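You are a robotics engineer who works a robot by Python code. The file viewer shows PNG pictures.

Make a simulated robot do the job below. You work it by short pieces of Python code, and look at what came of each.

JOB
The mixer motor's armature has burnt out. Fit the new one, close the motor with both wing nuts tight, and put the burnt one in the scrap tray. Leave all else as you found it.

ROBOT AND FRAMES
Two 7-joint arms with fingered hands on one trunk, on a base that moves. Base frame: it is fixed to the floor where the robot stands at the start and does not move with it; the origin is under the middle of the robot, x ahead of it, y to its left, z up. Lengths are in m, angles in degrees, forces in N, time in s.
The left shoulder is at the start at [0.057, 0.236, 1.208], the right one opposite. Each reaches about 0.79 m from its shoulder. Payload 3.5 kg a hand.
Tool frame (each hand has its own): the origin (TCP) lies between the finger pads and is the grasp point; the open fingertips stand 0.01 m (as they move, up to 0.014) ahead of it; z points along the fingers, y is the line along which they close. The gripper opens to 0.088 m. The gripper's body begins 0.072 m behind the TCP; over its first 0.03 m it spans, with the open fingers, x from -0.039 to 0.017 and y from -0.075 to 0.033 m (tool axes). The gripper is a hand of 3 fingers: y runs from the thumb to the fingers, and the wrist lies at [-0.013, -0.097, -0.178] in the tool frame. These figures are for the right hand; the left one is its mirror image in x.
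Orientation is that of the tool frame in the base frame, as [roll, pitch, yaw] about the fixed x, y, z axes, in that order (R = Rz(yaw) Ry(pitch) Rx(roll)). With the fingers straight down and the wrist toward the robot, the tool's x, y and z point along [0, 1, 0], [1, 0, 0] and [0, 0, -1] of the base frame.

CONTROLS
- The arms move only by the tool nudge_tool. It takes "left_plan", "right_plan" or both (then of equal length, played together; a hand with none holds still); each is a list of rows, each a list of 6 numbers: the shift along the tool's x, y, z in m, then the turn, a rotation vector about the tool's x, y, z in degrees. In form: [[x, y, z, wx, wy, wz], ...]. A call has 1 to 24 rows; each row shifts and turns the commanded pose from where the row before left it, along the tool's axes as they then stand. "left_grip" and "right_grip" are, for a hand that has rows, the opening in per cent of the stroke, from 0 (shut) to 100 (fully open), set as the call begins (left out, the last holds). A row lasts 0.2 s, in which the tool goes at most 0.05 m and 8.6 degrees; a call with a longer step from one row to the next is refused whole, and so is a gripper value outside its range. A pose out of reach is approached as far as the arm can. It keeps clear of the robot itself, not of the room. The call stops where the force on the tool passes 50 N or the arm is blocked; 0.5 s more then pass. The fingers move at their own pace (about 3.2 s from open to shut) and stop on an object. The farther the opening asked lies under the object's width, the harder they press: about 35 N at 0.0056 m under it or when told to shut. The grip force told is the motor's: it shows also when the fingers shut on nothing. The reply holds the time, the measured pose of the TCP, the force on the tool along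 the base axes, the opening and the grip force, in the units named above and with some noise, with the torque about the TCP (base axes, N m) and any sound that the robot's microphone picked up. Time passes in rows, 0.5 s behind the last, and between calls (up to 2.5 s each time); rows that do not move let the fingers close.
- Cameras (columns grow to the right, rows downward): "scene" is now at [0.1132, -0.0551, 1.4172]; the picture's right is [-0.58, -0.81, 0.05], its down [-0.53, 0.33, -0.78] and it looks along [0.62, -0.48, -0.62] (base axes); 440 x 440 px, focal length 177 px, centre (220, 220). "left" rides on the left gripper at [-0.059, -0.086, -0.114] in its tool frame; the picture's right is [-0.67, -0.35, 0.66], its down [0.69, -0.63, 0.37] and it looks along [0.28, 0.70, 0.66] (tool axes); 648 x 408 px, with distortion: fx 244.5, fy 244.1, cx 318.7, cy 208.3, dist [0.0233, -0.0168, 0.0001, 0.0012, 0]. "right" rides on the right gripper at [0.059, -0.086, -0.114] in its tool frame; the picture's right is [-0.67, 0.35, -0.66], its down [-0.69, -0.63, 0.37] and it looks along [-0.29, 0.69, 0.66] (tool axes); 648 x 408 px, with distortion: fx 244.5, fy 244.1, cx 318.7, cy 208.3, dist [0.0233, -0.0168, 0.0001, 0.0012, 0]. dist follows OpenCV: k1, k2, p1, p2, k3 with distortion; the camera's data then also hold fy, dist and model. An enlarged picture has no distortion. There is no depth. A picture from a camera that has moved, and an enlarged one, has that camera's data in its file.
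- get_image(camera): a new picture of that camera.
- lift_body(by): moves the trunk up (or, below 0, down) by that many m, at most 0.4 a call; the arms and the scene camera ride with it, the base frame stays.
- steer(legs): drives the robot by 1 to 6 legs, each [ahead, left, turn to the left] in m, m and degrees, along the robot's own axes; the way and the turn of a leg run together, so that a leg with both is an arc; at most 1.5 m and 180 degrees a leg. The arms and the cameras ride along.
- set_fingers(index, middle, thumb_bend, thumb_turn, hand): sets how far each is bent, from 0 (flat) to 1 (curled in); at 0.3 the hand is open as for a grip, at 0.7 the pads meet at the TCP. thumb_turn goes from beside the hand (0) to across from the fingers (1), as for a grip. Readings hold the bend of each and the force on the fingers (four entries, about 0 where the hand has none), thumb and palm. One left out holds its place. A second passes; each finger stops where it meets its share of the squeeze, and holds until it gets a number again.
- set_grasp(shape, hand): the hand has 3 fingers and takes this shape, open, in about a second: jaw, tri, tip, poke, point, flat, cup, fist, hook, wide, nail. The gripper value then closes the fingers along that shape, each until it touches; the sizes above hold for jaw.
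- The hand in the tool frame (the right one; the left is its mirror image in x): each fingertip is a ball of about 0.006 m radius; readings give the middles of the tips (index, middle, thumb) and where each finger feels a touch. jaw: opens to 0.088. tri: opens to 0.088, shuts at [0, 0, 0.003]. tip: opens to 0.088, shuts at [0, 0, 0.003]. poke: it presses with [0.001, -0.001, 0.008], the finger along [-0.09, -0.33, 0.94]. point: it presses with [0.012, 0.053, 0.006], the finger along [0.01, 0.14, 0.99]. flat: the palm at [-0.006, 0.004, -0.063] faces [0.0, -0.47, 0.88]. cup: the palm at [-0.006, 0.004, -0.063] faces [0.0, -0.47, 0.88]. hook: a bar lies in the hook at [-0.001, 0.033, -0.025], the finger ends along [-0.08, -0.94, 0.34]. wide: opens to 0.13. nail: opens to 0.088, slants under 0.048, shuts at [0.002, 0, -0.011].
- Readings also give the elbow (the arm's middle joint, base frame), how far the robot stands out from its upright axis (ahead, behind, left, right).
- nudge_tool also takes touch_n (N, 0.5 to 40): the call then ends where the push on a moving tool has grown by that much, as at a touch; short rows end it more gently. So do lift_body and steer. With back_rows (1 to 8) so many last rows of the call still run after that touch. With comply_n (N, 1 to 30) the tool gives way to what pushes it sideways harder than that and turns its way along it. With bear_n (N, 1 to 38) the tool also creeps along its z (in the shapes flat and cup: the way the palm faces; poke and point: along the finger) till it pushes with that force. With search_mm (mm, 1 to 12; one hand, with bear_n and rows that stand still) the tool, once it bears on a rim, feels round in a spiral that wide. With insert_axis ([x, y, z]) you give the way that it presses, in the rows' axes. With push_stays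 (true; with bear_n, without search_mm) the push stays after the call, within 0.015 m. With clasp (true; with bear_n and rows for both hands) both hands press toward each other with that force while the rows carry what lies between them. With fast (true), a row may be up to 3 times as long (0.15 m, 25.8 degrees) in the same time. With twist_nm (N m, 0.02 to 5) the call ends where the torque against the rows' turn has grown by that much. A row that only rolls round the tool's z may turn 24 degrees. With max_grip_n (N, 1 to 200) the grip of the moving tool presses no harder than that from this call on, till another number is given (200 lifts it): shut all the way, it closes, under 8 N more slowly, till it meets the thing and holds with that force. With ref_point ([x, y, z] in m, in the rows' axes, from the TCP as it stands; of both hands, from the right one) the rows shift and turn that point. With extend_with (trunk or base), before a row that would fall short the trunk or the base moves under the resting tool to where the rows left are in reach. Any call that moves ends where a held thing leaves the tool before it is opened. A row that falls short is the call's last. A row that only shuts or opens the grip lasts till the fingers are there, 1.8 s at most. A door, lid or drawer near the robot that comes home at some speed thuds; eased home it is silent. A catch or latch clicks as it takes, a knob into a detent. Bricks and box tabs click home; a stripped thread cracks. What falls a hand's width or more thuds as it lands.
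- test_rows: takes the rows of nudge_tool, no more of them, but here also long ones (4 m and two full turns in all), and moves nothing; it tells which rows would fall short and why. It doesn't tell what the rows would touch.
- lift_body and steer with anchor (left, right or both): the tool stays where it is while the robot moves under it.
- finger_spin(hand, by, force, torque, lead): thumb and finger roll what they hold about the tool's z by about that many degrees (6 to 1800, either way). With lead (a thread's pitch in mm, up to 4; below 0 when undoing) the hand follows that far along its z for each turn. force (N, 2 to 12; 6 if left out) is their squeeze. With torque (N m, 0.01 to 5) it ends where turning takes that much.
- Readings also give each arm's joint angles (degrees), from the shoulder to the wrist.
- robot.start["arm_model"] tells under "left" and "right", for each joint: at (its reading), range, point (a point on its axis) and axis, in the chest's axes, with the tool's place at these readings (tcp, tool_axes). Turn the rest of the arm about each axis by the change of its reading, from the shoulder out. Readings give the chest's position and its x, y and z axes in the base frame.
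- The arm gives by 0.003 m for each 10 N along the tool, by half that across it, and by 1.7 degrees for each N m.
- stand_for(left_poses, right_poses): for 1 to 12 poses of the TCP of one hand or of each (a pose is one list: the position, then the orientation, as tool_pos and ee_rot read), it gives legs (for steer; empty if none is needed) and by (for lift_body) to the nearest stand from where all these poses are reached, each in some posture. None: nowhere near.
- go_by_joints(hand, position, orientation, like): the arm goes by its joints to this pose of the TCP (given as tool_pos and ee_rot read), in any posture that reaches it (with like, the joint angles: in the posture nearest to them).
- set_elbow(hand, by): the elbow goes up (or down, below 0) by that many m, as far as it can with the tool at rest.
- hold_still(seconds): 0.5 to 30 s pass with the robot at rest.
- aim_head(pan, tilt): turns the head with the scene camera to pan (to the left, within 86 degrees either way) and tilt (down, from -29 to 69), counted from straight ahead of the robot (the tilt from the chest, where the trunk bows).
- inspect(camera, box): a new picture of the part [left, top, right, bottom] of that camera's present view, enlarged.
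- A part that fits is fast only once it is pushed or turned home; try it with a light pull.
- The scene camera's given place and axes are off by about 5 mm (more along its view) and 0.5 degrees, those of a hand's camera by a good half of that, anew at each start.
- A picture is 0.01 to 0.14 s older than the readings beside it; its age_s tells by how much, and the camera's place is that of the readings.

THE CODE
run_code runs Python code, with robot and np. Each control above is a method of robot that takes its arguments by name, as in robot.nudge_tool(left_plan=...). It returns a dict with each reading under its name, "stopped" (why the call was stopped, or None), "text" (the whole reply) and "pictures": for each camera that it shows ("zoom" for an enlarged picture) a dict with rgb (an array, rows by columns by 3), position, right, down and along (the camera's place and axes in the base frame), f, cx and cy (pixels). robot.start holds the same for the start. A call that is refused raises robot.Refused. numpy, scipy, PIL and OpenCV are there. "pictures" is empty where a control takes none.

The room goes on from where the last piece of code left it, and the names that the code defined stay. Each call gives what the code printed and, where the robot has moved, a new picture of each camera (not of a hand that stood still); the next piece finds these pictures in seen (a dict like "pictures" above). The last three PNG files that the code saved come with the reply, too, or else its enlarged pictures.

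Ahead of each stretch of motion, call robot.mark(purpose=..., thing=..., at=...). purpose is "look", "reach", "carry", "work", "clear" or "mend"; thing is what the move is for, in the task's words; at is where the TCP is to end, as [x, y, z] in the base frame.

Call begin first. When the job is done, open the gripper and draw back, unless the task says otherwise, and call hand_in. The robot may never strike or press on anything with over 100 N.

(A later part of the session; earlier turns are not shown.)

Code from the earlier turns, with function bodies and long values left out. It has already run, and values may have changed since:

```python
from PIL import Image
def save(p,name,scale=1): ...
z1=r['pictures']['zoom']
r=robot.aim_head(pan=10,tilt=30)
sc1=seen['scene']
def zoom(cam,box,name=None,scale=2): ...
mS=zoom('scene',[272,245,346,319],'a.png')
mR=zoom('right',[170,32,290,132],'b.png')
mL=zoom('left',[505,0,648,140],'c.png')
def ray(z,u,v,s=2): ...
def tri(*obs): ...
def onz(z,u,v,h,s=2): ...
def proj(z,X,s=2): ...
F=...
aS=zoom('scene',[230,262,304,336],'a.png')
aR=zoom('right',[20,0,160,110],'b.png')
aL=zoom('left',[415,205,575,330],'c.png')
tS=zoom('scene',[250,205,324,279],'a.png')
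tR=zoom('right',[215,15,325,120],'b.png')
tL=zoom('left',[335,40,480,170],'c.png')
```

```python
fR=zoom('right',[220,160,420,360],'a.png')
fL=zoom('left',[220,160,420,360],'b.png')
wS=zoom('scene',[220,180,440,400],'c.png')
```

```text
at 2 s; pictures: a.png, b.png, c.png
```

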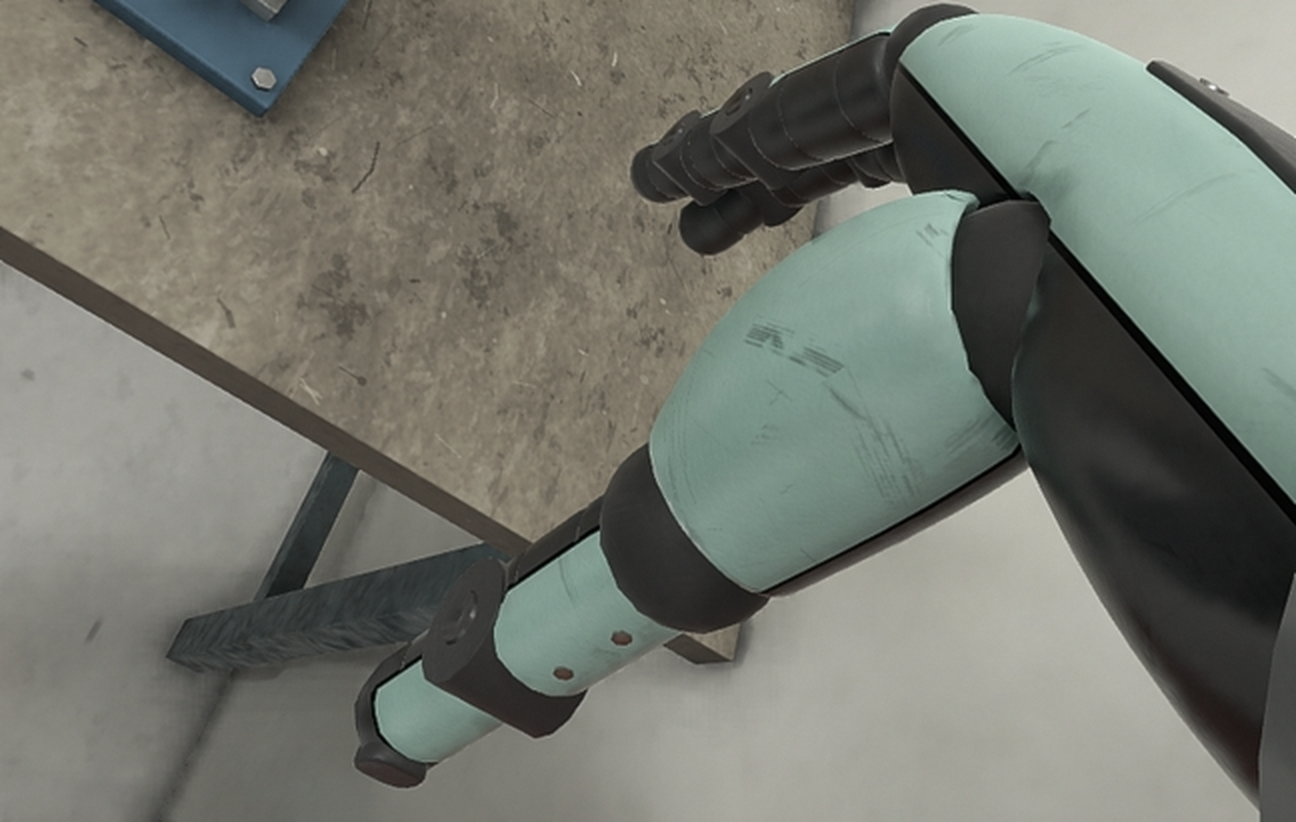

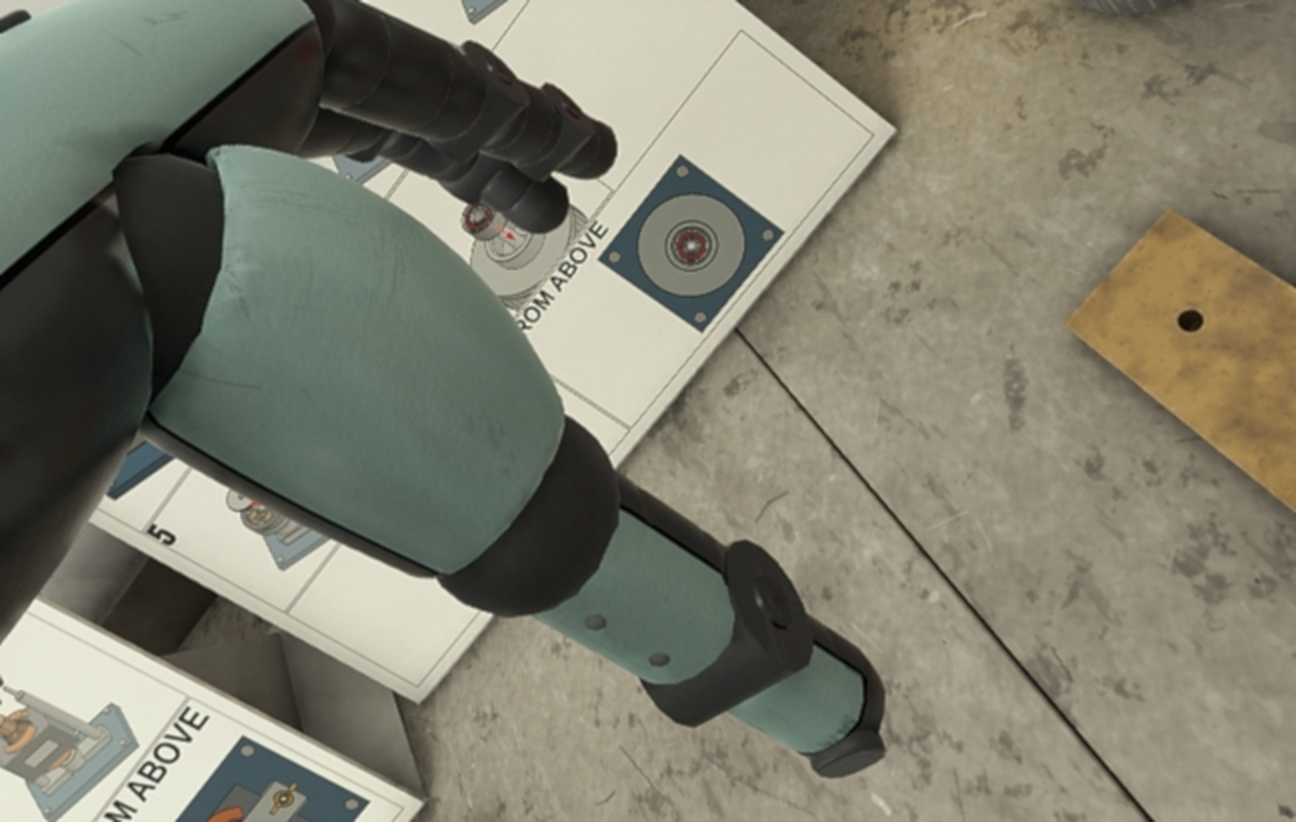

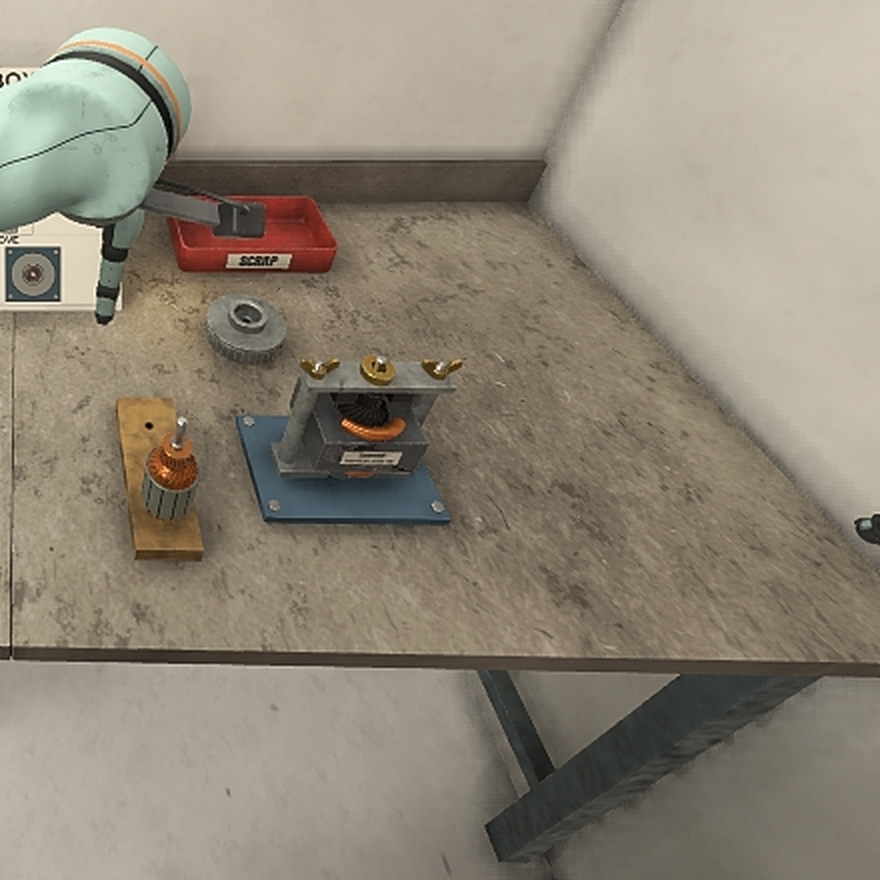

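```python
from scipy.spatial.transform import Rotation as Rot, Slerp
from scipy.optimize import least_squares
def Rm(rpy): return Rot.from_euler('xyz',rpy,degrees=True).as_matrix()
OBS=[]  # (cam, pic, name, u,v (2x), sigma px)
def ob(cam,z,**pts):
    for k,(u,v) in pts.items(): OBS.append((cam,z,k,u,v))
KN=[]
def known(cam,z,X,u,v,sig=0.001): KN.append((cam,z,np.array(X),u,v,sig))
for k,(a,b,c) in F.items():
    OBS+= [('scene',mS,k,*a),('right',mR,k,*b),('left',mL,k,*c)]
ob('scene',mS,stFR=(657,545),stFL=(347,543),boltFL=(196,727),boltFR=(684,733),boltBL=(121,477))
ob('left',mL,stFR=(1223,490)); ob('right',mR,stFL=(256,543))
ob('scene',aS,hole=(323,290),wBL=(227,207),wBR=(394,207),wFL=(285,658),wFR=(488,660),newtop=(421,273),boltFL=(697,526))
ob('right',aR,hole=(897,415),wBL=(882,276),wBR=(1112,468),wFL=(234,491),wFR=(578,727))
ob('left',aL,hole=(368,215),wBL=(168,219),wBR=(334,37),wFL=(851,772),wFR=(1111,531),newtop=(642,336),boltFL=(1146,56))
ob('scene',tS,lTL=(323,458),lTR=(511,460),lBL=(315,500),lBR=(502,501),trFL=(191,439),trFR=(645,440),trBR=(568,290))
ob('right',tR,lTL=(508,351),lTR=(706,549),lBL=(472,407),lBR=(668,599),trFL=(372,166),trFR=(856,657),trBR=(938,535),trBL=(506,84))
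ob('left',tL,lTL=(587,473),lTR=(756,263),lBL=(618,518),lBR=(783,315),trFL=(452,599),trFR=(859,78),trBR=(640,58),trBL=(288,517))
ob('right',fR,boltFR=(264,77))
ob('left',fL,hole=(1190,320))
ob('scene',z1,studL=(213*2,177*2),studR=(297*2,128*2),shaft=(256*2,147*2),hole=(107.5*2,307.5*2),newtop=(117*2,288*2),boltFL=(234.5*2,300*2),boltFR=(341*2,226*2),boltBL=(192*2,248.5*2))
last=r if 'right_tool_pos' in r else robot.start
def tipsW(st,h): return np.array(st[h+'_tool_pos'])+np.array(st[h+'_fingertips'])@Rm(st[h+'_ee_rot']).T
for h,z in (('right',fR),('left',fL)):
    print(h,[proj(z,t) for t in tipsW(last,h)])
known('right',fR,tipsW(last,'right')[0],659,174); known('right',fR,tipsW(last,'right')[1],707,226)
known('left',fL,tipsW(last,'left')[0],589,151); known('left',fL,tipsW(last,'left')[1],541,205)
CAL={c:np.zeros(6) for c in ('scene','right','left')}
def cor(z,cam,c=None):
    c=CAL[cam] if c is None else c
    R=np.array([z['right'],z['down'],z['along']]).T
    R2=R@Rot.from_rotvec(c[3:]).as_matrix()
    o=dict(z); o['position']=z['position']+R@c[:3]; o['right'],o['down'],o['along']=R2.T
    return o
P={}
def key(cam,z): return (cam,)+tuple(np.round(z['position']/0.004).astype(int))+tuple(np.round(z['along']/0.03).astype(int))
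def bundle(verbose=True,sp=0.0003,sr=0.0008):
    names=sorted({o[2] for o in OBS}); 
    names=[n for n in names if len({key(o[0],o[1]) for o in OBS if o[2]==n})>1]
    pics=[]; 
    for o in OBS:
        if not any(o[1] is q for q in pics): pics.append(o[1])
    pid={id(q):i for i,q in enumerate(pics)}
    X0=[tri(*[(o[1],o[3],o[4]) for o in OBS if o[2]==n])[0] for n in names]
    cams=['scene','right','left']; N=len(names)
    use=[o for o in OBS if o[2] in names]
    def res(x):
        C={c:x[6*i:6*i+6] for i,c in enumerate(cams)}; X=x[18:18+3*N].reshape(-1,3); E=x[18+3*N:].reshape(-1,6); out=[]; cache={}
        for cam,z,n,u,v in use:
            if id(z) not in cache: cache[id(z)]=cor(z,cam,C[cam]+E[pid[id(z)]])
            out+=list((proj(cache[id(z)],X[names.index(n)])-[u,v])/1.5)
        for cam,z,Xk,u,v,s in KN:
            d=(Xk-z['position'])@z['along']
            out+=list((proj(cor(z,cam,C[cam]),Xk)-[u,v])/(2*z['f']*s/d))
        for c in cams:
            k=1 if c=='scene' else 0.6
            out+=list(C[c]/(k*np.array([.004,.004,.006,.007,.007,.007])))
        out+=list((E/np.array([sp]*3+[sr]*3)).ravel())
        return np.array(out)
    x0=np.concatenate([CAL[c] for c in cams]+X0+[np.zeros(6*len(pics))])
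    s=least_squares(res,x0,loss='soft_l1',f_scale=2,x_scale=0.001)
    cov=np.linalg.inv(s.jac.T@s.jac); sd=np.sqrt(np.diag(cov))
    for i,c in enumerate(cams):
        CAL[c]=s.x[6*i:6*i+6]; print(c,CAL[c][:3]*1000,np.degrees(CAL[c][3:]),'sd',(sd[6*i:6*i+3]*1000).round(1),np.degrees(sd[6*i+3:6*i+6]).round(2))
    for i,n in enumerate(names):
        P[n]=s.x[18+3*i:21+3*i]
        if verbose: print(n,P[n],(sd[18+3*i:21+3*i]*1000).round(1))
    rr=res(s.x)[:2*len(use)].reshape(-1,2)*1.5
    print('rms px',np.sqrt((rr**2).mean()),'worst',[(use[i][0],use[i][2],rr[i].round(1)) for i in np.argsort(-np.abs(rr).max(1))[:4]])
bundle()
```

```text
right [array([678.9653, 167.5603]), array([723.6528, 218.7034]), array([437.9707, 707.9677])]
left [array([612.88  , 174.0673]), array([564.0347, 224.9934]), array([854.1999, 731.9309])]
scene [ 2.7064  0.7631 -1.7487] [ 0.3872 -0.2516  0.1239] sd [2.  1.9 1.3] [0.16 0.16 0.11]
right [ 2.6977 -0.77   -3.7597] [ 0.1217  0.206  -0.0808] sd [0.9 0.9 2.5] [0.18 0.18 0.12]
left [2.8223 3.5486 3.5739] [-0.1043  0.378  -0.1017] sd [0.9 0.8 2.9] [0.16 0.19 0.13]
boltBL [ 0.6192 -0.1525  0.7735] [ 8.3  2.4 10.5]
boltFL [ 0.5294 -0.1659  0.7733] [3.1 0.9 4.2]
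boltFR [ 0.5508 -0.3143  0.7753] [3.6 1.3 4.5]
cFL [ 0.5609 -0.1729  0.9072] [3.1 0.8 3.2]
cFR [ 0.5803 -0.2975  0.9069] [3.4 1.  3.2]
hole [ 0.5928 -0.0496  0.778 ] [3.4 1.2 4.3]
lBL [ 0.8526 -0.1485  0.7716] [5.9 1.4 4.8]
lBR [ 0.864  -0.2283  0.7717] [6.  1.4 4.8]
lTL [ 0.8533 -0.1486  0.7953] [5.8 1.3 4.6]
lTR [ 0.864  -0.228   0.7958] [5.9 1.4 4.5]
newtop [ 0.5035 -0.0631  0.916 ] [2.7 0.9 3.5]
shaft [ 0.5836 -0.2325  0.9278] [3.3 0.8 3.1]
stFL [ 0.5426 -0.194   0.8583] [3.1 0.8 3.5]
stFR [ 0.5557 -0.2826  0.8587] [3.3 1.3 3.6]
studL [ 0.5756 -0.1812  0.9221] [3.2 0.7 3.1]
studR [ 0.5916 -0.2841  0.9218] [3.4 0.9 3.1]
trBL [ 0.9455 -0.0759  0.8053] [7.3 1.8 5. ]
trBR [ 0.9717 -0.2688  0.8083] [7.3 1.7 4.7]
trFL [ 0.8477 -0.0911  0.805 ] [5.7 1.5 4.6]
trFR [ 0.8776 -0.2842  0.8046] [6.1 1.6 4.5]
wBL [ 0.6224 -0.0153  0.778 ] [3.7 1.4 4.4]
wBR [ 0.6314 -0.0739  0.7779] [3.7 1.1 4.3]
wFL [ 0.4642 -0.0392  0.7778] [2.6 1.1 4.1]
wFR [ 0.4735 -0.0978  0.7776] [2.7 0.9 4. ]
rms px 1.0245297406270377 worst [('scene', 'trBR', array([2.8, 4.7])), ('left', 'trBR', array([-3.9, -0.2])), ('scene', 'studL', array([ 0.5, -3.6])), ('scene', 'trFR', array([ 1. , -2.9]))]
at 2 s; pictures: none, as the robot has not moved
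```

```python
cS=lambda z:cor(z,'scene'); cR=lambda z:cor(z,'right'); cL=lambda z:cor(z,'left')
for uv in [(15,648),(870,664),(530,205),(860,550),(120,310)]: print(uv,onz(cS(wS),*uv,0.763))
print('wood bottom',tri((cS(aS),481,692),(cR(aR),578,785)),tri((cS(aS),281,690),(cR(aR),247,566)))
print('gear',tri((cS(tS),381,633),(cL(tL),835,570)))
print('wing tips L',tri((cS(mS),282,297),(cR(mR),372,78),(cL(mL),497,730)),tri((cS(mS),380,299),(cR(mR),525,207),(cL(mL),630,598)))
print('wing tips R',tri((cS(mS),644,299),(cR(mR),890,553),(cL(mL),985,200)),tri((cS(mS),745,299),(cR(mR),1005,655),(cL(mL),1135,40)))
def onplane(z,u,v,p0,n,s=2):
    p,d=ray(z,u,v,s); return p+d*((np.array(p0)-p)@n)/(d@n)
a=np.radians(7); n=np.array([np.cos(a),np.sin(a),0]); t=np.array([-np.sin(a),np.cos(a),0])
for uv in [(350,100),(362,80),(385,76),(408,105),(416,165),(375,183),(465,215),(500,200),(535,222),(541,245),(525,265),(462,266)]:
    X=onplane(cR(mR),*uv,P['studL']-n*0.0013,n)-P['studL']; print(uv,round(X@t*1000,1),round(X[2]*1000,1))
poses=[[0.576,-0.181,0.915,180,0,y] for y in (30,90,150,210)]+[[0.592,-0.284,0.915,180,0,y] for y in (30,90,150,210)]+[[0.5035,-0.063,0.87,180,0,99]]
print(robot.stand_for(right_poses=poses)['text'])
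Rt=Rot.from_euler('z',8.7,degrees=True)*Rot.from_euler('x',55,degrees=True)*Rot.from_euler('xyz',[180,0,90],degrees=True)
tp=[0.915,-0.21,0.80]+list(Rt.as_euler('xyz',degrees=True))
print(Rt.as_matrix())
print(robot.stand_for(right_poses=[tp])['text'])
print(robot.stand_for(right_poses=poses+[tp])['text'])
```

```text
(15, 648) [0.3757 0.0562 0.763 ]
(870, 664) [ 0.4769 -0.6117  0.763 ]
(530, 205) [ 1.0646 -0.5977  0.763 ]
(860, 550) [ 0.5765 -0.6736  0.763 ]
(120, 310) [ 0.7643 -0.0149  0.763 ]
wood bottom (array([ 0.4726, -0.0986,  0.7604]), [0.2, 0.2]) (array([ 0.4641, -0.0392,  0.7583]), [0.4, 0.4])
gear (array([ 0.7419, -0.1593,  0.8053]), [0.1, 0.1])
wing tips L (array([ 0.5742, -0.1668,  0.9257]), [0.2, 1.0, 1.3]) (array([ 0.5766, -0.1941,  0.9276]), [0.7, 0.3, 0.4])
wing tips R (array([ 0.5896, -0.2696,  0.9261]), [0.7, 0.2, 0.5]) (array([ 0.5921, -0.2961,  0.928 ]), [0.3, 0.1, 0.2])
(350, 100) 16.4 -2.7
(362, 80) 15.9 2.0
(385, 76) 13.0 5.8
(408, 105) 8.4 4.8
(416, 165) 3.9 -3.0
(375, 183) 8.4 -11.8
(465, 215) -5.8 -3.5
(500, 200) -9.5 3.8
(535, 222) -15.6 5.5
(541, 245) -17.9 2.9
(525, 265) -17.1 -2.5
(462, 266) -8.6 -12.0
legs: [[0.15, -0.075, 0.0]]
by: 0.0
[[-0.0868  0.9885 -0.1239]
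 [ 0.567   0.1513  0.8097]
 [ 0.8192  0.     -0.5736]]
legs: [[0.3, 0.0, 0.0]]
by: -0.2
legs: [[0.15, -0.225, 0.0], [0.0, 0.0, 15.0]]
by: -0.2
at 2 s; pictures: scene
```

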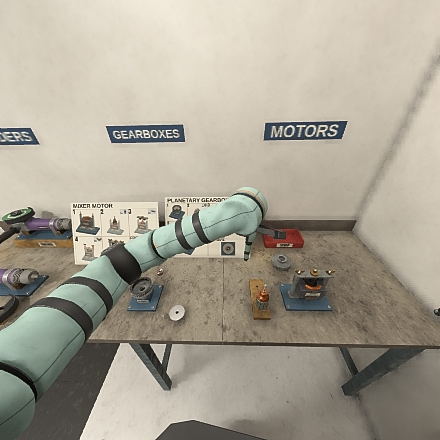

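```python
AM=robot.start['arm_model']
def rod(a,t):
    K=np.array([[0,-a[2],a[1]],[a[2],0,-a[0]],[-a[1],a[0],0]]); return np.eye(3)+np.sin(t)*K+(1-np.cos(t))*K@K
MM={h:{k:np.array(v,float) for k,v in AM[h].items()} for h in AM}
for h in MM: MM[h]['axis']/=np.linalg.norm(MM[h]['axis'],axis=1)[:,None]
def fk(h,q):
    m=MM[h]; R=np.eye(3); p=np.zeros(3); pts=[];axs=[]
    for i in range(7):
        pts.append(R@m['point'][i]+p); axs.append(R@m['axis'][i])
        Ri=rod(m['axis'][i],np.radians(q[i]-m['at'][i])); p=p+R@(m['point'][i]-Ri@m['point'][i]); R=R@Ri
    return R@m['tcp']+p,R@m['tool_axes'].T,np.array(pts),np.array(axs)
def ik(h,p,R,q0,it=80,marg=3):
    m=MM[h]; q=np.array(q0,float); lo=m['range'][:,0]+marg; hi=m['range'][:,1]-marg; mid=(lo+hi)/2
    for k in range(it):
        pp,RR,pts,axs=fk(h,q)
        e=np.r_[p-pp,0.25*Rot.from_matrix(R@RR.T).as_rotvec()]
        if np.linalg.norm(e)<5e-4 and k>3: return q,True
        J=np.r_[np.cross(axs,pp-pts).T,0.25*axs.T]
        w=np.ones(7)
        for _ in range(2):
            Jw=J*w; Ji=Jw.T@np.linalg.inv(Jw@Jw.T+2e-4*np.eye(6))
            g=-0.1*((q-mid)/((hi-lo)/2))**5*w
            dq=Ji@e+(g-Ji@(Jw@g) if k<it-20 else 0)
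            bl=((q<=lo+1e-6)&(dq<0))|((q>=hi-1e-6)&(dq>0))
            if not bl.any(): break
            w[bl]=0
        dq=np.degrees(dq); dq*=min(1,15/np.abs(dq).max()); q=np.clip(q+dq,lo,hi)
    return q,False
def chest(st): return np.array(st['chest position']),np.array(st['chest axes']).T
cp,cRm=chest(robot.start)
for h in ('right','left'):
    p,R,pts,axs=fk(h,robot.start[h+'_joint angles']); print(cp+cRm@p,(cp+pts@cRm.T))
def yawrange(h,X,cp,cRm,q0):
    q,ok=ik(h,cRm.T@(X-cp),cRm.T@Rm([180,0,90]),q0,200)
    if not ok: return None
    out=[];ey=[]
    for s in (-1,1):
        qq=q.copy(); y=90
        while abs(y-90)<200:
            q2,ok=ik(h,cRm.T@(X-cp),cRm.T@Rm([180,0,y+10*s]),qq)
            if not ok: break
            qq=q2;y+=10*s; ey.append((cp+cRm@fk(h,qq)[2][3])[1])
        out.append(y)
    return out,round(min(ey),2) if ey else None
for dx,dy,dz in [(0,0,0),(0.1,0,0),(0.2,0,0),(0.1,0,-0.1),(0.2,0,-0.1),(0.15,-0.1,0),(0.15,-0.1,-0.1),(0.2,-0.1,-0.1)]:
    c=cp+[dx,dy,dz]
    print((dx,dy,dz),[yawrange(h,P[n],c,cRm,[40,40,-20,90,40,-40,50]) for h in ('right','left') for n in ('studL','studR')])
s0=cS(robot.start['pictures']['scene'])
print('base front',onz(s0,218,380,0.25,1),onz(s0,240,386,0.25,1),onz(cS(sc1),197,419,0.25,1),tri((s0,218,380,1),(cS(sc1),290,430,1)))
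```

```text
[ 0.3424 -0.3939  1.0536] [[ 0.0357 -0.1734  1.1958]
 [ 0.0397 -0.2407  1.1958]
 [ 0.0346 -0.2905  1.271 ]
 [ 0.048  -0.4192  1.4398]
 [ 0.123  -0.4289  1.3808]
 [ 0.2451 -0.4067  1.2312]
 [ 0.2783 -0.4066  1.1873]]
[0.518  0.0079 1.0655] [[0.0356 0.1726 1.1958]
 [0.056  0.2357 1.208 ]
 [0.1402 0.2547 1.1812]
 [0.3457 0.2739 1.1298]
 [0.3888 0.1942 1.1615]
 [0.4209 0.0209 1.2433]
 [0.4541 0.0208 1.1993]]
(0, 0, 0) [([-30, 210], np.float64(-0.39)), ([-30, 180], np.float64(-0.44)), None, None]
(0.1, 0, 0) [([10, 290], np.float64(-0.44)), ([20, 250], np.float64(-0.49)), ([-20, 120], np.float64(0.05)), None]
(0.2, 0, 0) [([20, 290], np.float64(-0.48)), ([50, 290], np.float64(-0.52)), ([-70, 110], np.float64(0.06)), None]
(0.1, 0, -0.1) [([10, 220], np.float64(-0.44)), ([0, 210], np.float64(-0.49)), ([-30, 130], np.float64(0.03)), None]
(0.2, 0, -0.1) [None, ([40, 210], np.float64(-0.52)), None, ([-20, 90], np.float64(0.03))]
(0.15, -0.1, 0) [([40, 290], np.float64(-0.49)), ([10, 290], np.float64(-0.56)), ([-100, 120], np.float64(-0.02)), ([-40, 130], np.float64(-0.07))]
(0.15, -0.1, -0.1) [([10, 240], np.float64(-0.48)), ([20, 220], np.float64(-0.55)), ([-80, 90], np.float64(0.02)), ([-40, 140], np.float64(-0.08))]
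(0.2, -0.1, -0.1) [([10, 250], np.float64(-0.5)), None, None, ([-70, 90], np.float64(-0.04))]
base front [ 0.2453 -0.2084  0.25  ] [ 0.1653 -0.2838  0.25  ] [0.249 0.161 0.25 ] (array([ 0.2099, -0.1464,  0.7007]), [17.0, 17.0])
at 2 s; pictures: none, as the robot has not moved
```

```python
def RZ(a): return Rot.from_euler('z',a,degrees=True).as_matrix()
def RX(a): return Rot.from_euler('x',a,degrees=True).as_matrix()
def RY(a): return Rot.from_euler('y',a,degrees=True).as_matrix()
def eul(R): return [float(x) for x in Rot.from_matrix(R).as_euler('xyz',degrees=True)]
D0=Rm([180,0,90])
for yw,ph,ln in [(8.7,0,45),(8.7,-20,45),(-5,-20,45),(-5,-35,45),(-10,-30,35),(8.7,-40,35)]:
    R=RZ(yw)@RY(ph)@RX(ln)@D0
    X=np.array([0.911,-0.18,0.79])+RZ(yw)@[0,-0.037,0]
    print((yw,ph,ln),'wrist',X+R@[-0.013,-0.097,-0.178],robot.stand_for(right_poses=[list(X)+eul(R)])['text'].replace('\n',' '))
for x in (0.65,0.7,0.75,0.8,0.85,0.9):
    print(x,robot.stand_for(right_poses=[[x,-0.24,0.79,180,0,90]])['text'].replace('\n',' '))
bR=zoom('right',[0,270,130,400],'a.png',1)
save(robot.start['pictures']['scene'],'b.png',2)
```

```text
(8.7, 0, 45) wrist [ 0.8411 -0.3647  0.9067] legs: [[0.3, 0.0, 0.0]] by: -0.2
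(8.7, -20, 45) wrist [ 0.8075 -0.3699  0.8665] legs: [[0.225, -0.075, 0.0]] by: -0.2
(-5, -20, 45) wrist [ 0.7654 -0.34    0.8665] legs: [[0.225, 0.0, 0.0]] by: -0.2
(-5, -35, 45) wrist [ 0.7502 -0.3386  0.8299] legs: [[0.225, 0.0, 0.0]] by: -0.2
(-10, -30, 35) wrist [ 0.7341 -0.3009  0.8613] legs: [[0.15, -0.075, 0.0]] by: -0.2
(8.7, -40, 35) wrist [ 0.7723 -0.3527  0.8336] legs: [[0.225, 0.0, 0.0]] by: -0.2
0.65 legs: [] by: -0.2
0.7 legs: [[0.075, 0.0, 0.0]] by: -0.1
0.75 legs: [[0.075, 0.0, 0.0]] by: -0.2
0.8 legs: [[0.15, 0.0, 0.0]] by: -0.2
0.85 legs: [[0.225, 0.0, 0.0]] by: -0.2
0.9 legs: [[0.225, 0.0, 0.0]] by: -0.2
at 2 s; pictures: scene, a.png, b.png
```

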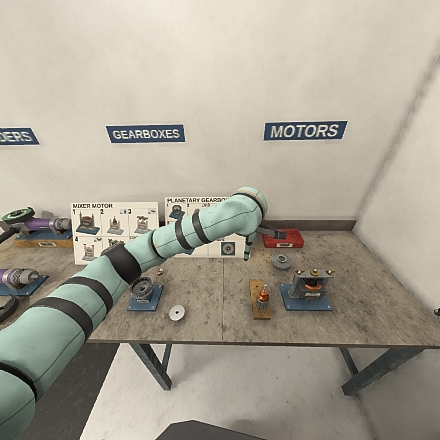

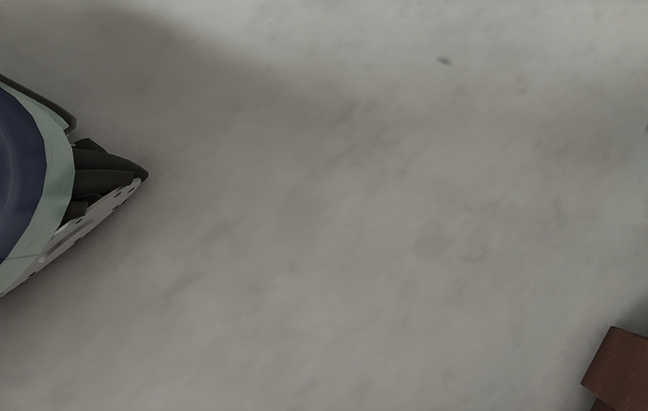

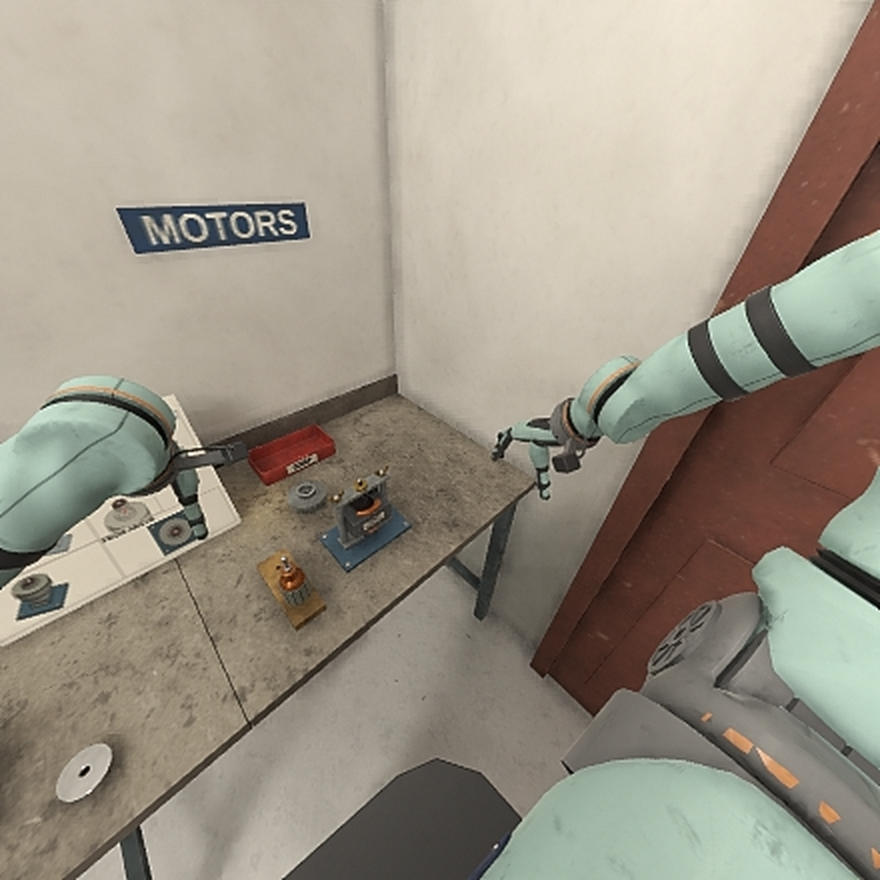

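```python
def show(r,h='right'):
    global last
    if 'right_tool_pos' in r: last=r
    print('t',r.get('time_s'),'stopped:',r['stopped'])
    for hh in (['left','right'] if h=='both' else [h]):
        print(' ',hh,{k[len(hh)+1:]:(v.tolist() if hasattr(v,'tolist') else v) for k,v in r.items() if k.startswith(hh+'_')})
    ex=[l for l in r['text'].split('\n') if not l.startswith(('left_','right_','time_s','trunk travel','robot x','stands out','chest ','head pan'))]
    if ex: print('  ',ex)
robot.mark(purpose='reach',thing='mixer motor',at=[0.565,-0.416,1.051])
r=robot.steer(legs=[[0.16,-0.09,8.6]],anchor='left')
print(r['stopped'])
r=robot.aim_head(pan=-28,tilt=45)
print(r['text']); last=r
```

```text
None
time_s: 7.4
left_tool_pos: [0.5191, 0.0079, 1.063]
left_ee_rot: [179.9, 0.1, 90.2]
left_force: [0.5, 0.8, 0.6]
left_torque: [0.0, -0.03, 0.0]
left_opening: 0.0874
left_grip_force: 0.1
left_shape: jaw
left_bend: [0.3, 0.3, 0.3, 0.97]
left_finger forces: [0.0, 0.1, 0.0, 0.0, 0.1, 0.0]
left_fingertips: [[-0.0053, 0.0495, 0.0023], [0.0089, 0.0504, 0.003], [0.0004, -0.05, 0.0005]]
left_joint angles: [79.9, 38.4, -57.3, 135.5, 107.5, -138.8, 145.7]
left_elbow: [0.4547, 0.3006, 1.1785]
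right_tool_pos: [0.5631, -0.4162, 1.0508]
right_ee_rot: [-179.9, -0.1, 98.5]
right_force: [0.1, -0.4, -0.5]
right_torque: [0.0, -0.01, -0.01]
right_opening: 0.0878
right_grip_force: 0.0
right_shape: jaw
right_bend: [0.3, 0.3, 0.3, 0.97]
right_finger forces: [0.0, 0.0, 0.0, 0.1, 0.0, 0.0]
right_fingertips: [[0.0044, 0.0499, 0.0025], [-0.0093, 0.0501, 0.0034], [-0.0002, -0.05, 0.0008]]
right_joint angles: [11.3, 147.0, -35.4, 137.6, 65.9, -7.6, 74.0]
right_elbow: [0.2747, -0.4833, 1.4431]
trunk travel left (down, up): [-0.275, 0.18]
robot x, y, heading: [0.1652, -0.0765, 8.8]
stands out: [0.429, 0.256, 0.396, 0.492]
chest position: [0.164, -0.079, 1.1987]
chest axes: [[0.9851, 0.1472, -0.0891], [-0.1477, 0.989, 0.0009], [0.0883, 0.0122, 0.996]]
head pan, tilt: [-28.0, 45.0]
at 7 s; pictures: scene, right
```

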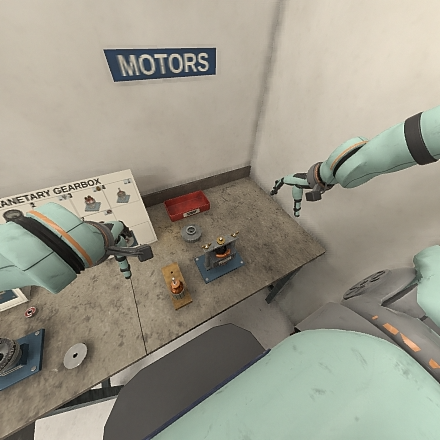

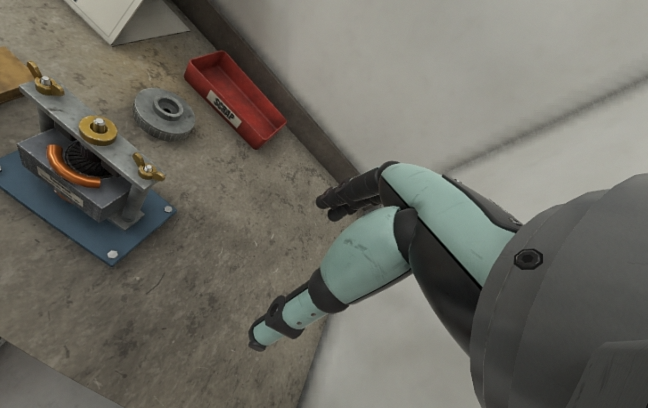

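```python
import cv2
from PIL import ImageDraw
def rawproj(p,X):
    d=np.array(X)-p['position']; w=d@p['along']; x=d@p['right']/w; y=d@p['down']/w
    if 'dist' in p:
        k1,k2,p1,p2,k3=p['dist']; r2=x*x+y*y; g=1+k1*r2+k2*r2*r2
        x,y=x*g+2*p1*x*y+p2*(r2+2*x*x),y*g+p1*(r2+2*y*y)+2*p2*x*y
    return np.array([p['cx']+p['f']*x,p['cy']+p.get('fy',p['f'])*y])
def zat(cam,X,w,name=None,marks=()):
    p=robot.get_image(camera=cam)['pictures'][cam]; H,W=p['rgb'].shape[:2]
    u,v=rawproj(cor(p,cam),X); h=w*H/W
    l=min(max(u-w/2,0),W-w); t=min(max(v-h/2,0),H-h)
    z=zoom(cam,[l,t,l+w,t+h])
    if name:
        im=Image.fromarray(z['rgb']); im=im.resize((im.width*2,im.height*2),Image.LANCZOS); d=ImageDraw.Draw(im)
        for m in marks:
            a,b=proj(cor(z,cam),P[m] if isinstance(m,str) else m); d.ellipse([a-2,b-2,a+2,b+2],fill=(255,0,0))
            print(name,m if isinstance(m,str) else np.round(m,4),round(a),round(b))
        im.save(name)
    return z
mk=['studL','studR','shaft','cFL','cFR','stFL','stFR','boltFR']
m2S=zat('scene',P['shaft']-[0,0,0.06],73,'a.png',mk+['boltFL','boltBL'])
m2R=zat('right',P['shaft']-[0,0,0.02],210,'b.png',mk)
m2L=zat('left',P['shaft']-[0,0,0.02],210,'c.png',mk)
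```

```text
a.png studL 286 415
a.png studR 622 273
a.png shaft 460 330
a.png cFL 273 500
a.png cFR 676 323
a.png stFL 369 624
a.png stFR 643 497
a.png boltFR 712 615
a.png boltFL 291 821
a.png boltBL 172 579
b.png studL 340 99
b.png studR 959 624
b.png shaft 673 356
b.png cFL 173 137
b.png cFR 936 756
b.png stFL 176 483
b.png stFR 688 868
b.png boltFR 744 1133
c.png studL 544 660
c.png studR 1064 93
c.png shaft 794 361
c.png cFL 588 786
c.png cFR 1225 108
c.png stFL 810 894
c.png stFR 1244 460
c.png boltFR 1330 637
at 7 s; pictures: a.png, b.png, c.png
```

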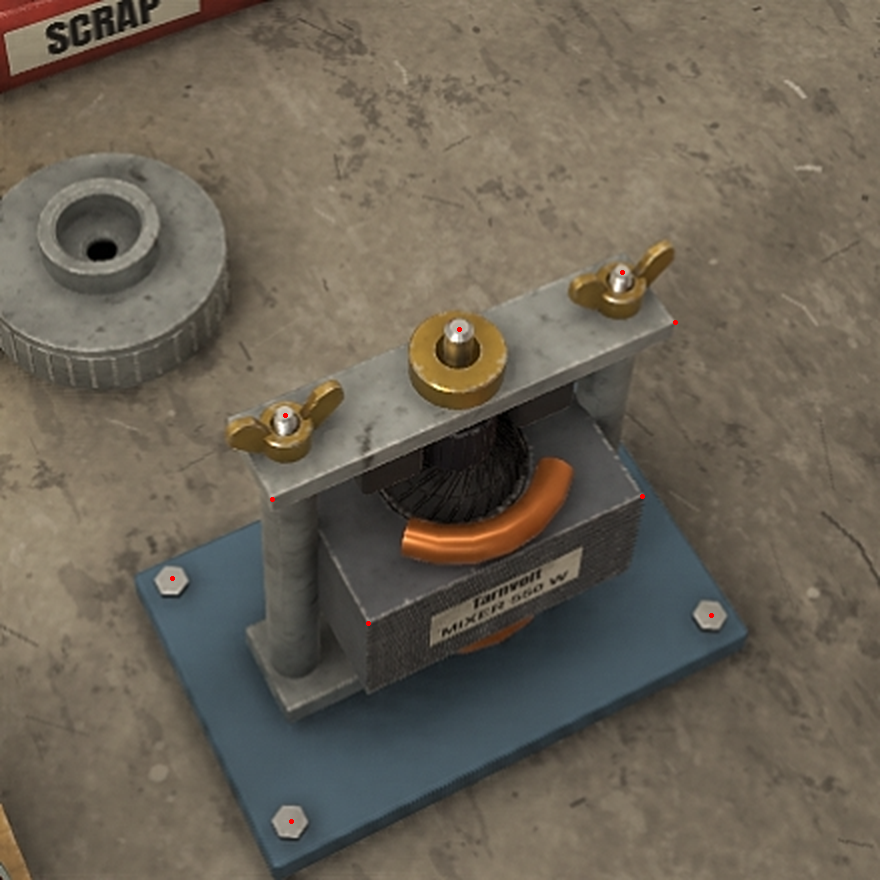

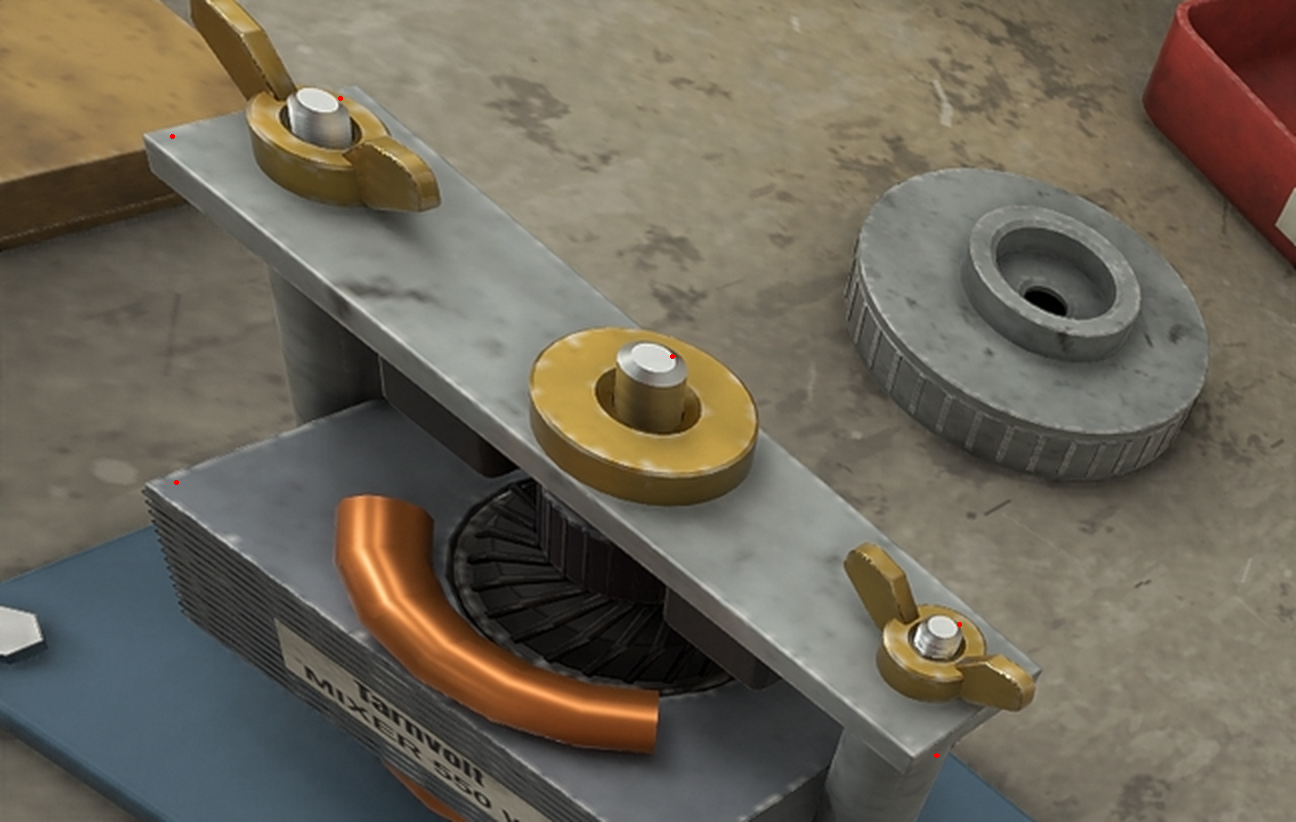

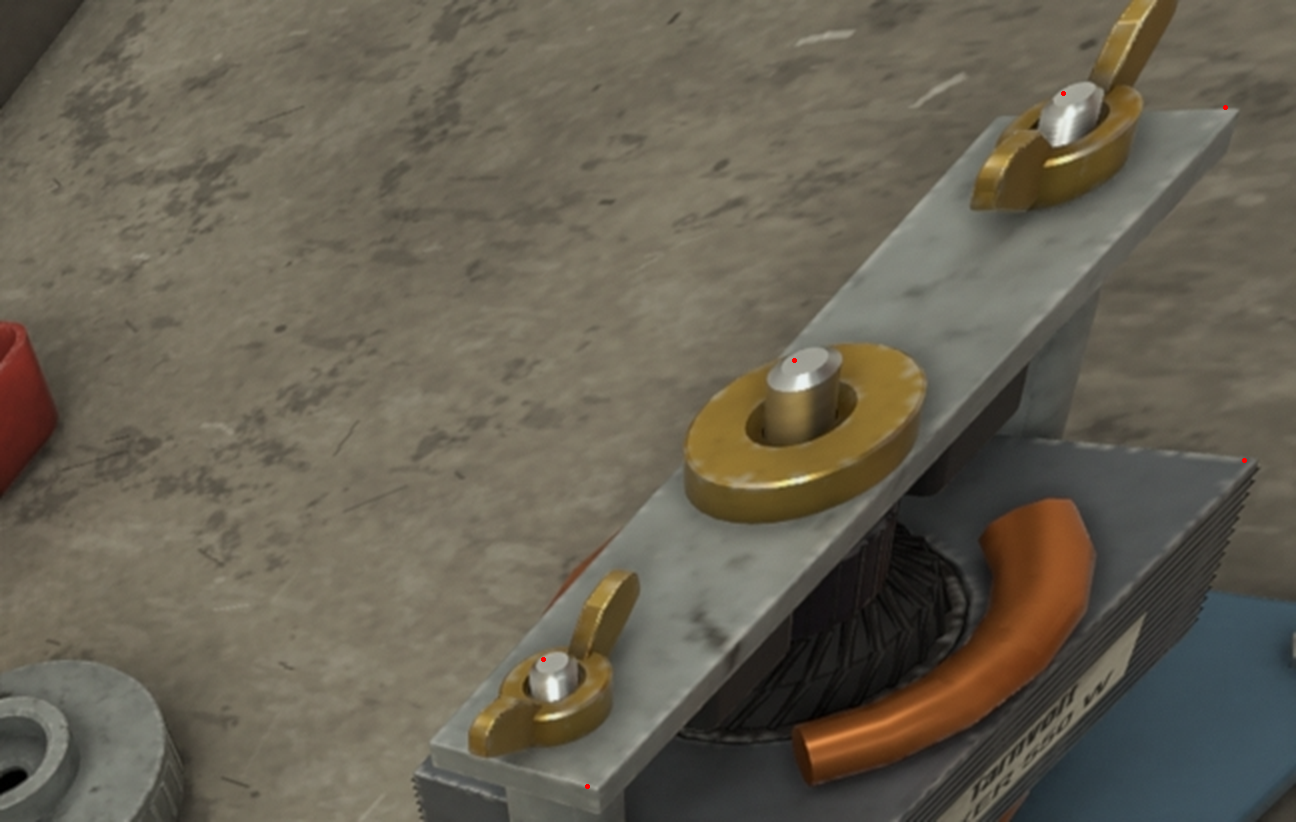

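```python
ob('scene',m2S,studL=(286,414),studR=(622,271),shaft=(460,327),cFL=(274,498),cFR=(676,322),stFL=(368,624),stFR=(643,496),boltFR=(710,615),boltFL=(290,822),boltBL=(171,580))
ob('right',m2R,studL=(317,100),studR=(942,627),shaft=(653,357),cFL=(144,135),cFR=(913,757),stFL=(146,482),cBR=(1043,668),cBL=(347,86))
ob('left',m2L,studL=(552,660),studR=(1079,95),shaft=(806,361),cFL=(597,790),cFR=(1239,110),stFR=(1257,461),cBL=(433,741),cBR=(996,118))
def bundle(verbose=True,sp=0.0013,sr=0.003):
    names=sorted({o[2] for o in OBS}); 
    names=[n for n in names if len({key(o[0],o[1]) for o in OBS if o[2]==n})>1]
    grp=[];gid={}
    for o in OBS:
        z=o[1]
        if id(z) in gid: continue
        for i,(c,q) in enumerate(grp):
            if c==o[0] and np.linalg.norm(q['position']-z['position'])<0.0011 and np.linalg.norm(q['along']-z['along'])<0.004: gid[id(z)]=i;break
        else: grp.append((o[0],z)); gid[id(z)]=len(grp)-1
    X0=[P[n] if n in P else tri(*[(cor(o[1],o[0]),o[3],o[4]) for o in OBS if o[2]==n])[0] for n in names]
    cams=['scene','right','left']; N=len(names)
    use=[o for o in OBS if o[2] in names]
    gi=np.array([gid[id(o[1])] for o in use]); ni=np.array([names.index(o[2]) for o in use])
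    uv=np.array([[o[3],o[4]] for o in use],float); ff=np.array([o[1]['f'] for o in use]); cc=np.array([[o[1]['cx'],o[1]['cy']] for o in use])
    G0=np.array([np.array([q['right'],q['down'],q['along']]).T for c,q in grp]); Gp=np.array([q['position'] for c,q in grp]); gc=np.array([cams.index(c) for c,q in grp])
    def res(x):
        C=x[:18].reshape(3,6); X=x[18:18+3*N].reshape(-1,3); E=x[18+3*N:].reshape(-1,6)
        T=C[gc]+E; Rr=G0@Rot.from_rotvec(T[:,3:]).as_matrix(); pp=Gp+np.einsum('nij,nj->ni',G0,T[:,:3])
        d=np.einsum('nji,nj->ni',Rr[gi],X[ni]-pp[gi]); out=list(((2*(cc+ff[:,None]*d[:,:2]/d[:,2:])-uv)/1.5).ravel())
        for cam,z,Xk,u,v,s in KN:
            dd=(Xk-z['position'])@z['along']
            out+=list((proj(cor(z,cam,C[cams.index(cam)]),Xk)-[u,v])/(2*z['f']*s/dd))
        out+=list((C/(np.array([[1],[.6],[.6]])*np.array([.004,.004,.006,.007,.007,.007]))).ravel())
        out+=list((E/np.array([sp]*3+[sr]*3)).ravel())
        return np.array(out)
    x0=np.concatenate([CAL[c] for c in cams]+X0+[np.zeros(6*len(grp))])
    s=least_squares(res,x0,loss='soft_l1',f_scale=2,x_scale=0.001)
    cov=np.linalg.inv(s.jac.T@s.jac); sd=np.sqrt(np.diag(cov))
    for i,c in enumerate(cams):
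        CAL[c]=s.x[6*i:6*i+6]; print(c,CAL[c][:3]*1000,np.degrees(CAL[c][3:]),'sd',(sd[6*i:6*i+3]*1000).round(1),np.degrees(sd[6*i+3:6*i+6]).round(2))
    for i,n in enumerate(names):
        P[n]=s.x[18+3*i:21+3*i]
        if verbose: print(n,P[n],(sd[18+3*i:21+3*i]*1000).round(1))
    E=s.x[18+3*N:].reshape(-1,6)
    for i,(c,q) in enumerate(grp): print(' pose err',c,(G0[i]@E[i,:3]*1000).round(1),np.degrees(G0[i]@E[i,3:]).round(2))
    rr=res(s.x)[:2*len(use)].reshape(-1,2)*1.5
    print('rms px',np.sqrt((rr**2).mean()),'worst',[(use[i][0],use[i][2],rr[i].round(1)) for i in np.argsort(-np.abs(rr).max(1))[:4]])
bundle()
def pose(h,st=None):
    st=st or last
    return np.array(st[h+'_tool_pos'],float),Rm(st[h+'_ee_rot'])
def row(p0,R0,p1,R1): return [float(x) for x in np.r_[R0.T@(np.array(p1)-p0),Rot.from_matrix(R0.T@R1).as_rotvec(degrees=True)]]
def DN(y): return Rm([180,0,y])
def rows_of(p,R,ws):
    out=[]
    for p1,R1 in ws: out.append(row(p,R,p1,R1)); p,R=np.array(p1,float),R1
    return out
def test(h,ws):
    r=robot.test_rows(**{h+'_plan':rows_of(*pose(h),ws)}); print(r['text'])
for n in ('studR','studL'):
    X=P[n]-[0,0,0.003]
    test('right',[(X+[0,0,0.04],DN(95)),(X,DN(95))]+[(X,DN(y)) for y in range(115,316,20)])
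    test('right',[(X+[0,0,0.04],DN(95)),(X,DN(95))]+[(X,DN(y)) for y in range(75,-46,-20)])
```

```text
scene [ 2.0338  1.3394 -0.4896] [ 0.3171 -0.1722  0.1851] sd [1.9 1.8 2. ] [0.18 0.18 0.17]
right [ 2.9069 -0.9153 -2.6798] [0.0791 0.0955 0.0461] sd [0.9 0.9 2.5] [0.18 0.18 0.16]
left [2.7346 3.3689 3.5496] [-0.1354  0.3485 -0.0322] sd [0.8 0.8 2.6] [0.17 0.19 0.16]
boltBL [ 0.616  -0.1517  0.7764] [3.7 1.4 4.8]
boltFL [ 0.5278 -0.1652  0.7748] [2.6 1.2 3.7]
boltFR [ 0.5494 -0.3132  0.776 ] [2.9 1.4 4. ]
cBL [ 0.5859 -0.1684  0.9077] [2.7 1.1 2.9]
cBR [ 0.6065 -0.2924  0.907 ] [2.9 1.1 3. ]
cFL [ 0.56   -0.1725  0.9071] [2.6 1.  2.9]
cFR [ 0.579  -0.2967  0.9069] [2.8 1.1 2.9]
hole [ 0.5913 -0.0495  0.7792] [2.9 1.5 3.7]
lBL [ 0.85   -0.1485  0.7721] [4.7 1.6 4.2]
lBR [ 0.8612 -0.228   0.772 ] [4.8 1.6 4.3]
lTL [ 0.8508 -0.1487  0.7957] [4.6 1.6 4.1]
lTR [ 0.8614 -0.2278  0.796 ] [4.7 1.5 4.1]
newtop [ 0.5027 -0.063   0.9164] [2.3 1.3 3. ]
shaft [ 0.5828 -0.2323  0.9275] [2.7 1.  2.8]
stFL [ 0.5413 -0.1935  0.8588] [2.6 1.1 3.2]
stFR [ 0.5546 -0.282   0.8588] [2.7 1.3 3.3]
studL [ 0.575  -0.181   0.9218] [2.7 1.  2.8]
studR [ 0.5906 -0.2838  0.9214] [2.8 1.1 2.9]
trBL [ 0.9427 -0.0765  0.8057] [5.7 2.  4.4]
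trBR [ 0.9683 -0.2686  0.8083] [5.8 1.8 4.2]
trFL [ 0.8453 -0.0914  0.8054] [4.6 1.7 4. ]
trFR [ 0.8748 -0.2838  0.8046] [4.8 1.6 4. ]
wBL [ 0.6207 -0.0155  0.7793] [3.  1.7 3.8]
wBR [ 0.6297 -0.0739  0.779 ] [3.1 1.5 3.8]
wFL [ 0.4633 -0.039   0.7792] [2.3 1.5 3.6]
wFR [ 0.4724 -0.0974  0.7787] [2.3 1.3 3.6]
 pose err scene [ 0.1 -0.7 -0.2] [ 0.05 -0.07 -0.  ]
 pose err right [-0.2  0.3 -0.1] [0.07 0.07 0.02]
 pose err left [-0.2  0.1 -0.4] [-0.02  0.08 -0.1 ]
 pose err scene [0.1 0.  0.4] [0.04 0.03 0.04]
 pose err scene [-0.1  0.4 -0.3] [-0.02 -0.02 -0.03]
 pose err right [ 0.1 -0.6  0.6] [-0.05 -0.12 -0.04]
 pose err left [0.2 0.3 0.1] [-0.04  0.02  0.11]
rms px 1.020736336601057 worst [('scene', 'trBR', array([2.8, 5.3])), ('scene', 'studL', array([ 0.6, -3.8])), ('left', 'trBR', array([-3.5, -0. ])), ('right', 'cFL', array([-3.1,  1. ]))]
every row is in reach
right fingertips at the last pose, as now bent (base frame): [[0.559, -0.321, 0.919], [0.548, -0.312, 0.918], [0.626, -0.248, 0.92]]
right hand would fall short: row 5, 6, 7, 8, 9 (row 5: joint 7 at its end (1 is at the shoulder); short by 0.002 m and 15.0 degrees; another posture of the arm reaches the last pose; with extend_with the robot looks for a place from which the rows are in reach)
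right fingertips at the last pose, as now bent (base frame): [[0.559, -0.321, 0.919], [0.548, -0.312, 0.918], [0.626, -0.248, 0.92]]
right hand would fall short: row 1, 2, 3, 4, 5, 6, 7, 8, 9, 10, 11, 12, 13 (row 1: joint 1, 2 at its end (1 is at the shoulder); short by 0.032 m and 0.0 degrees; another posture of the arm reaches the last pose; with extend_with the robot looks for a place from which the rows are in reach)
right fingertips at the last pose, as now bent (base frame): [[0.543, -0.219, 0.919], [0.533, -0.209, 0.918], [0.61, -0.145, 0.92]]
right hand would fall short: row 1, 2, 3, 4, 5, 6, 7, 8, 9 (row 1: joint 1, 2 at its end (1 is at the shoulder); short by 0.032 m and 0.0 degrees; another posture of the arm reaches the last pose; with extend_with the robot looks for a place from which the rows are in reach)
right fingertips at the last pose, as now bent (base frame): [[0.543, -0.219, 0.919], [0.533, -0.209, 0.918], [0.61, -0.145, 0.92]]
at 7 s; pictures: scene
```

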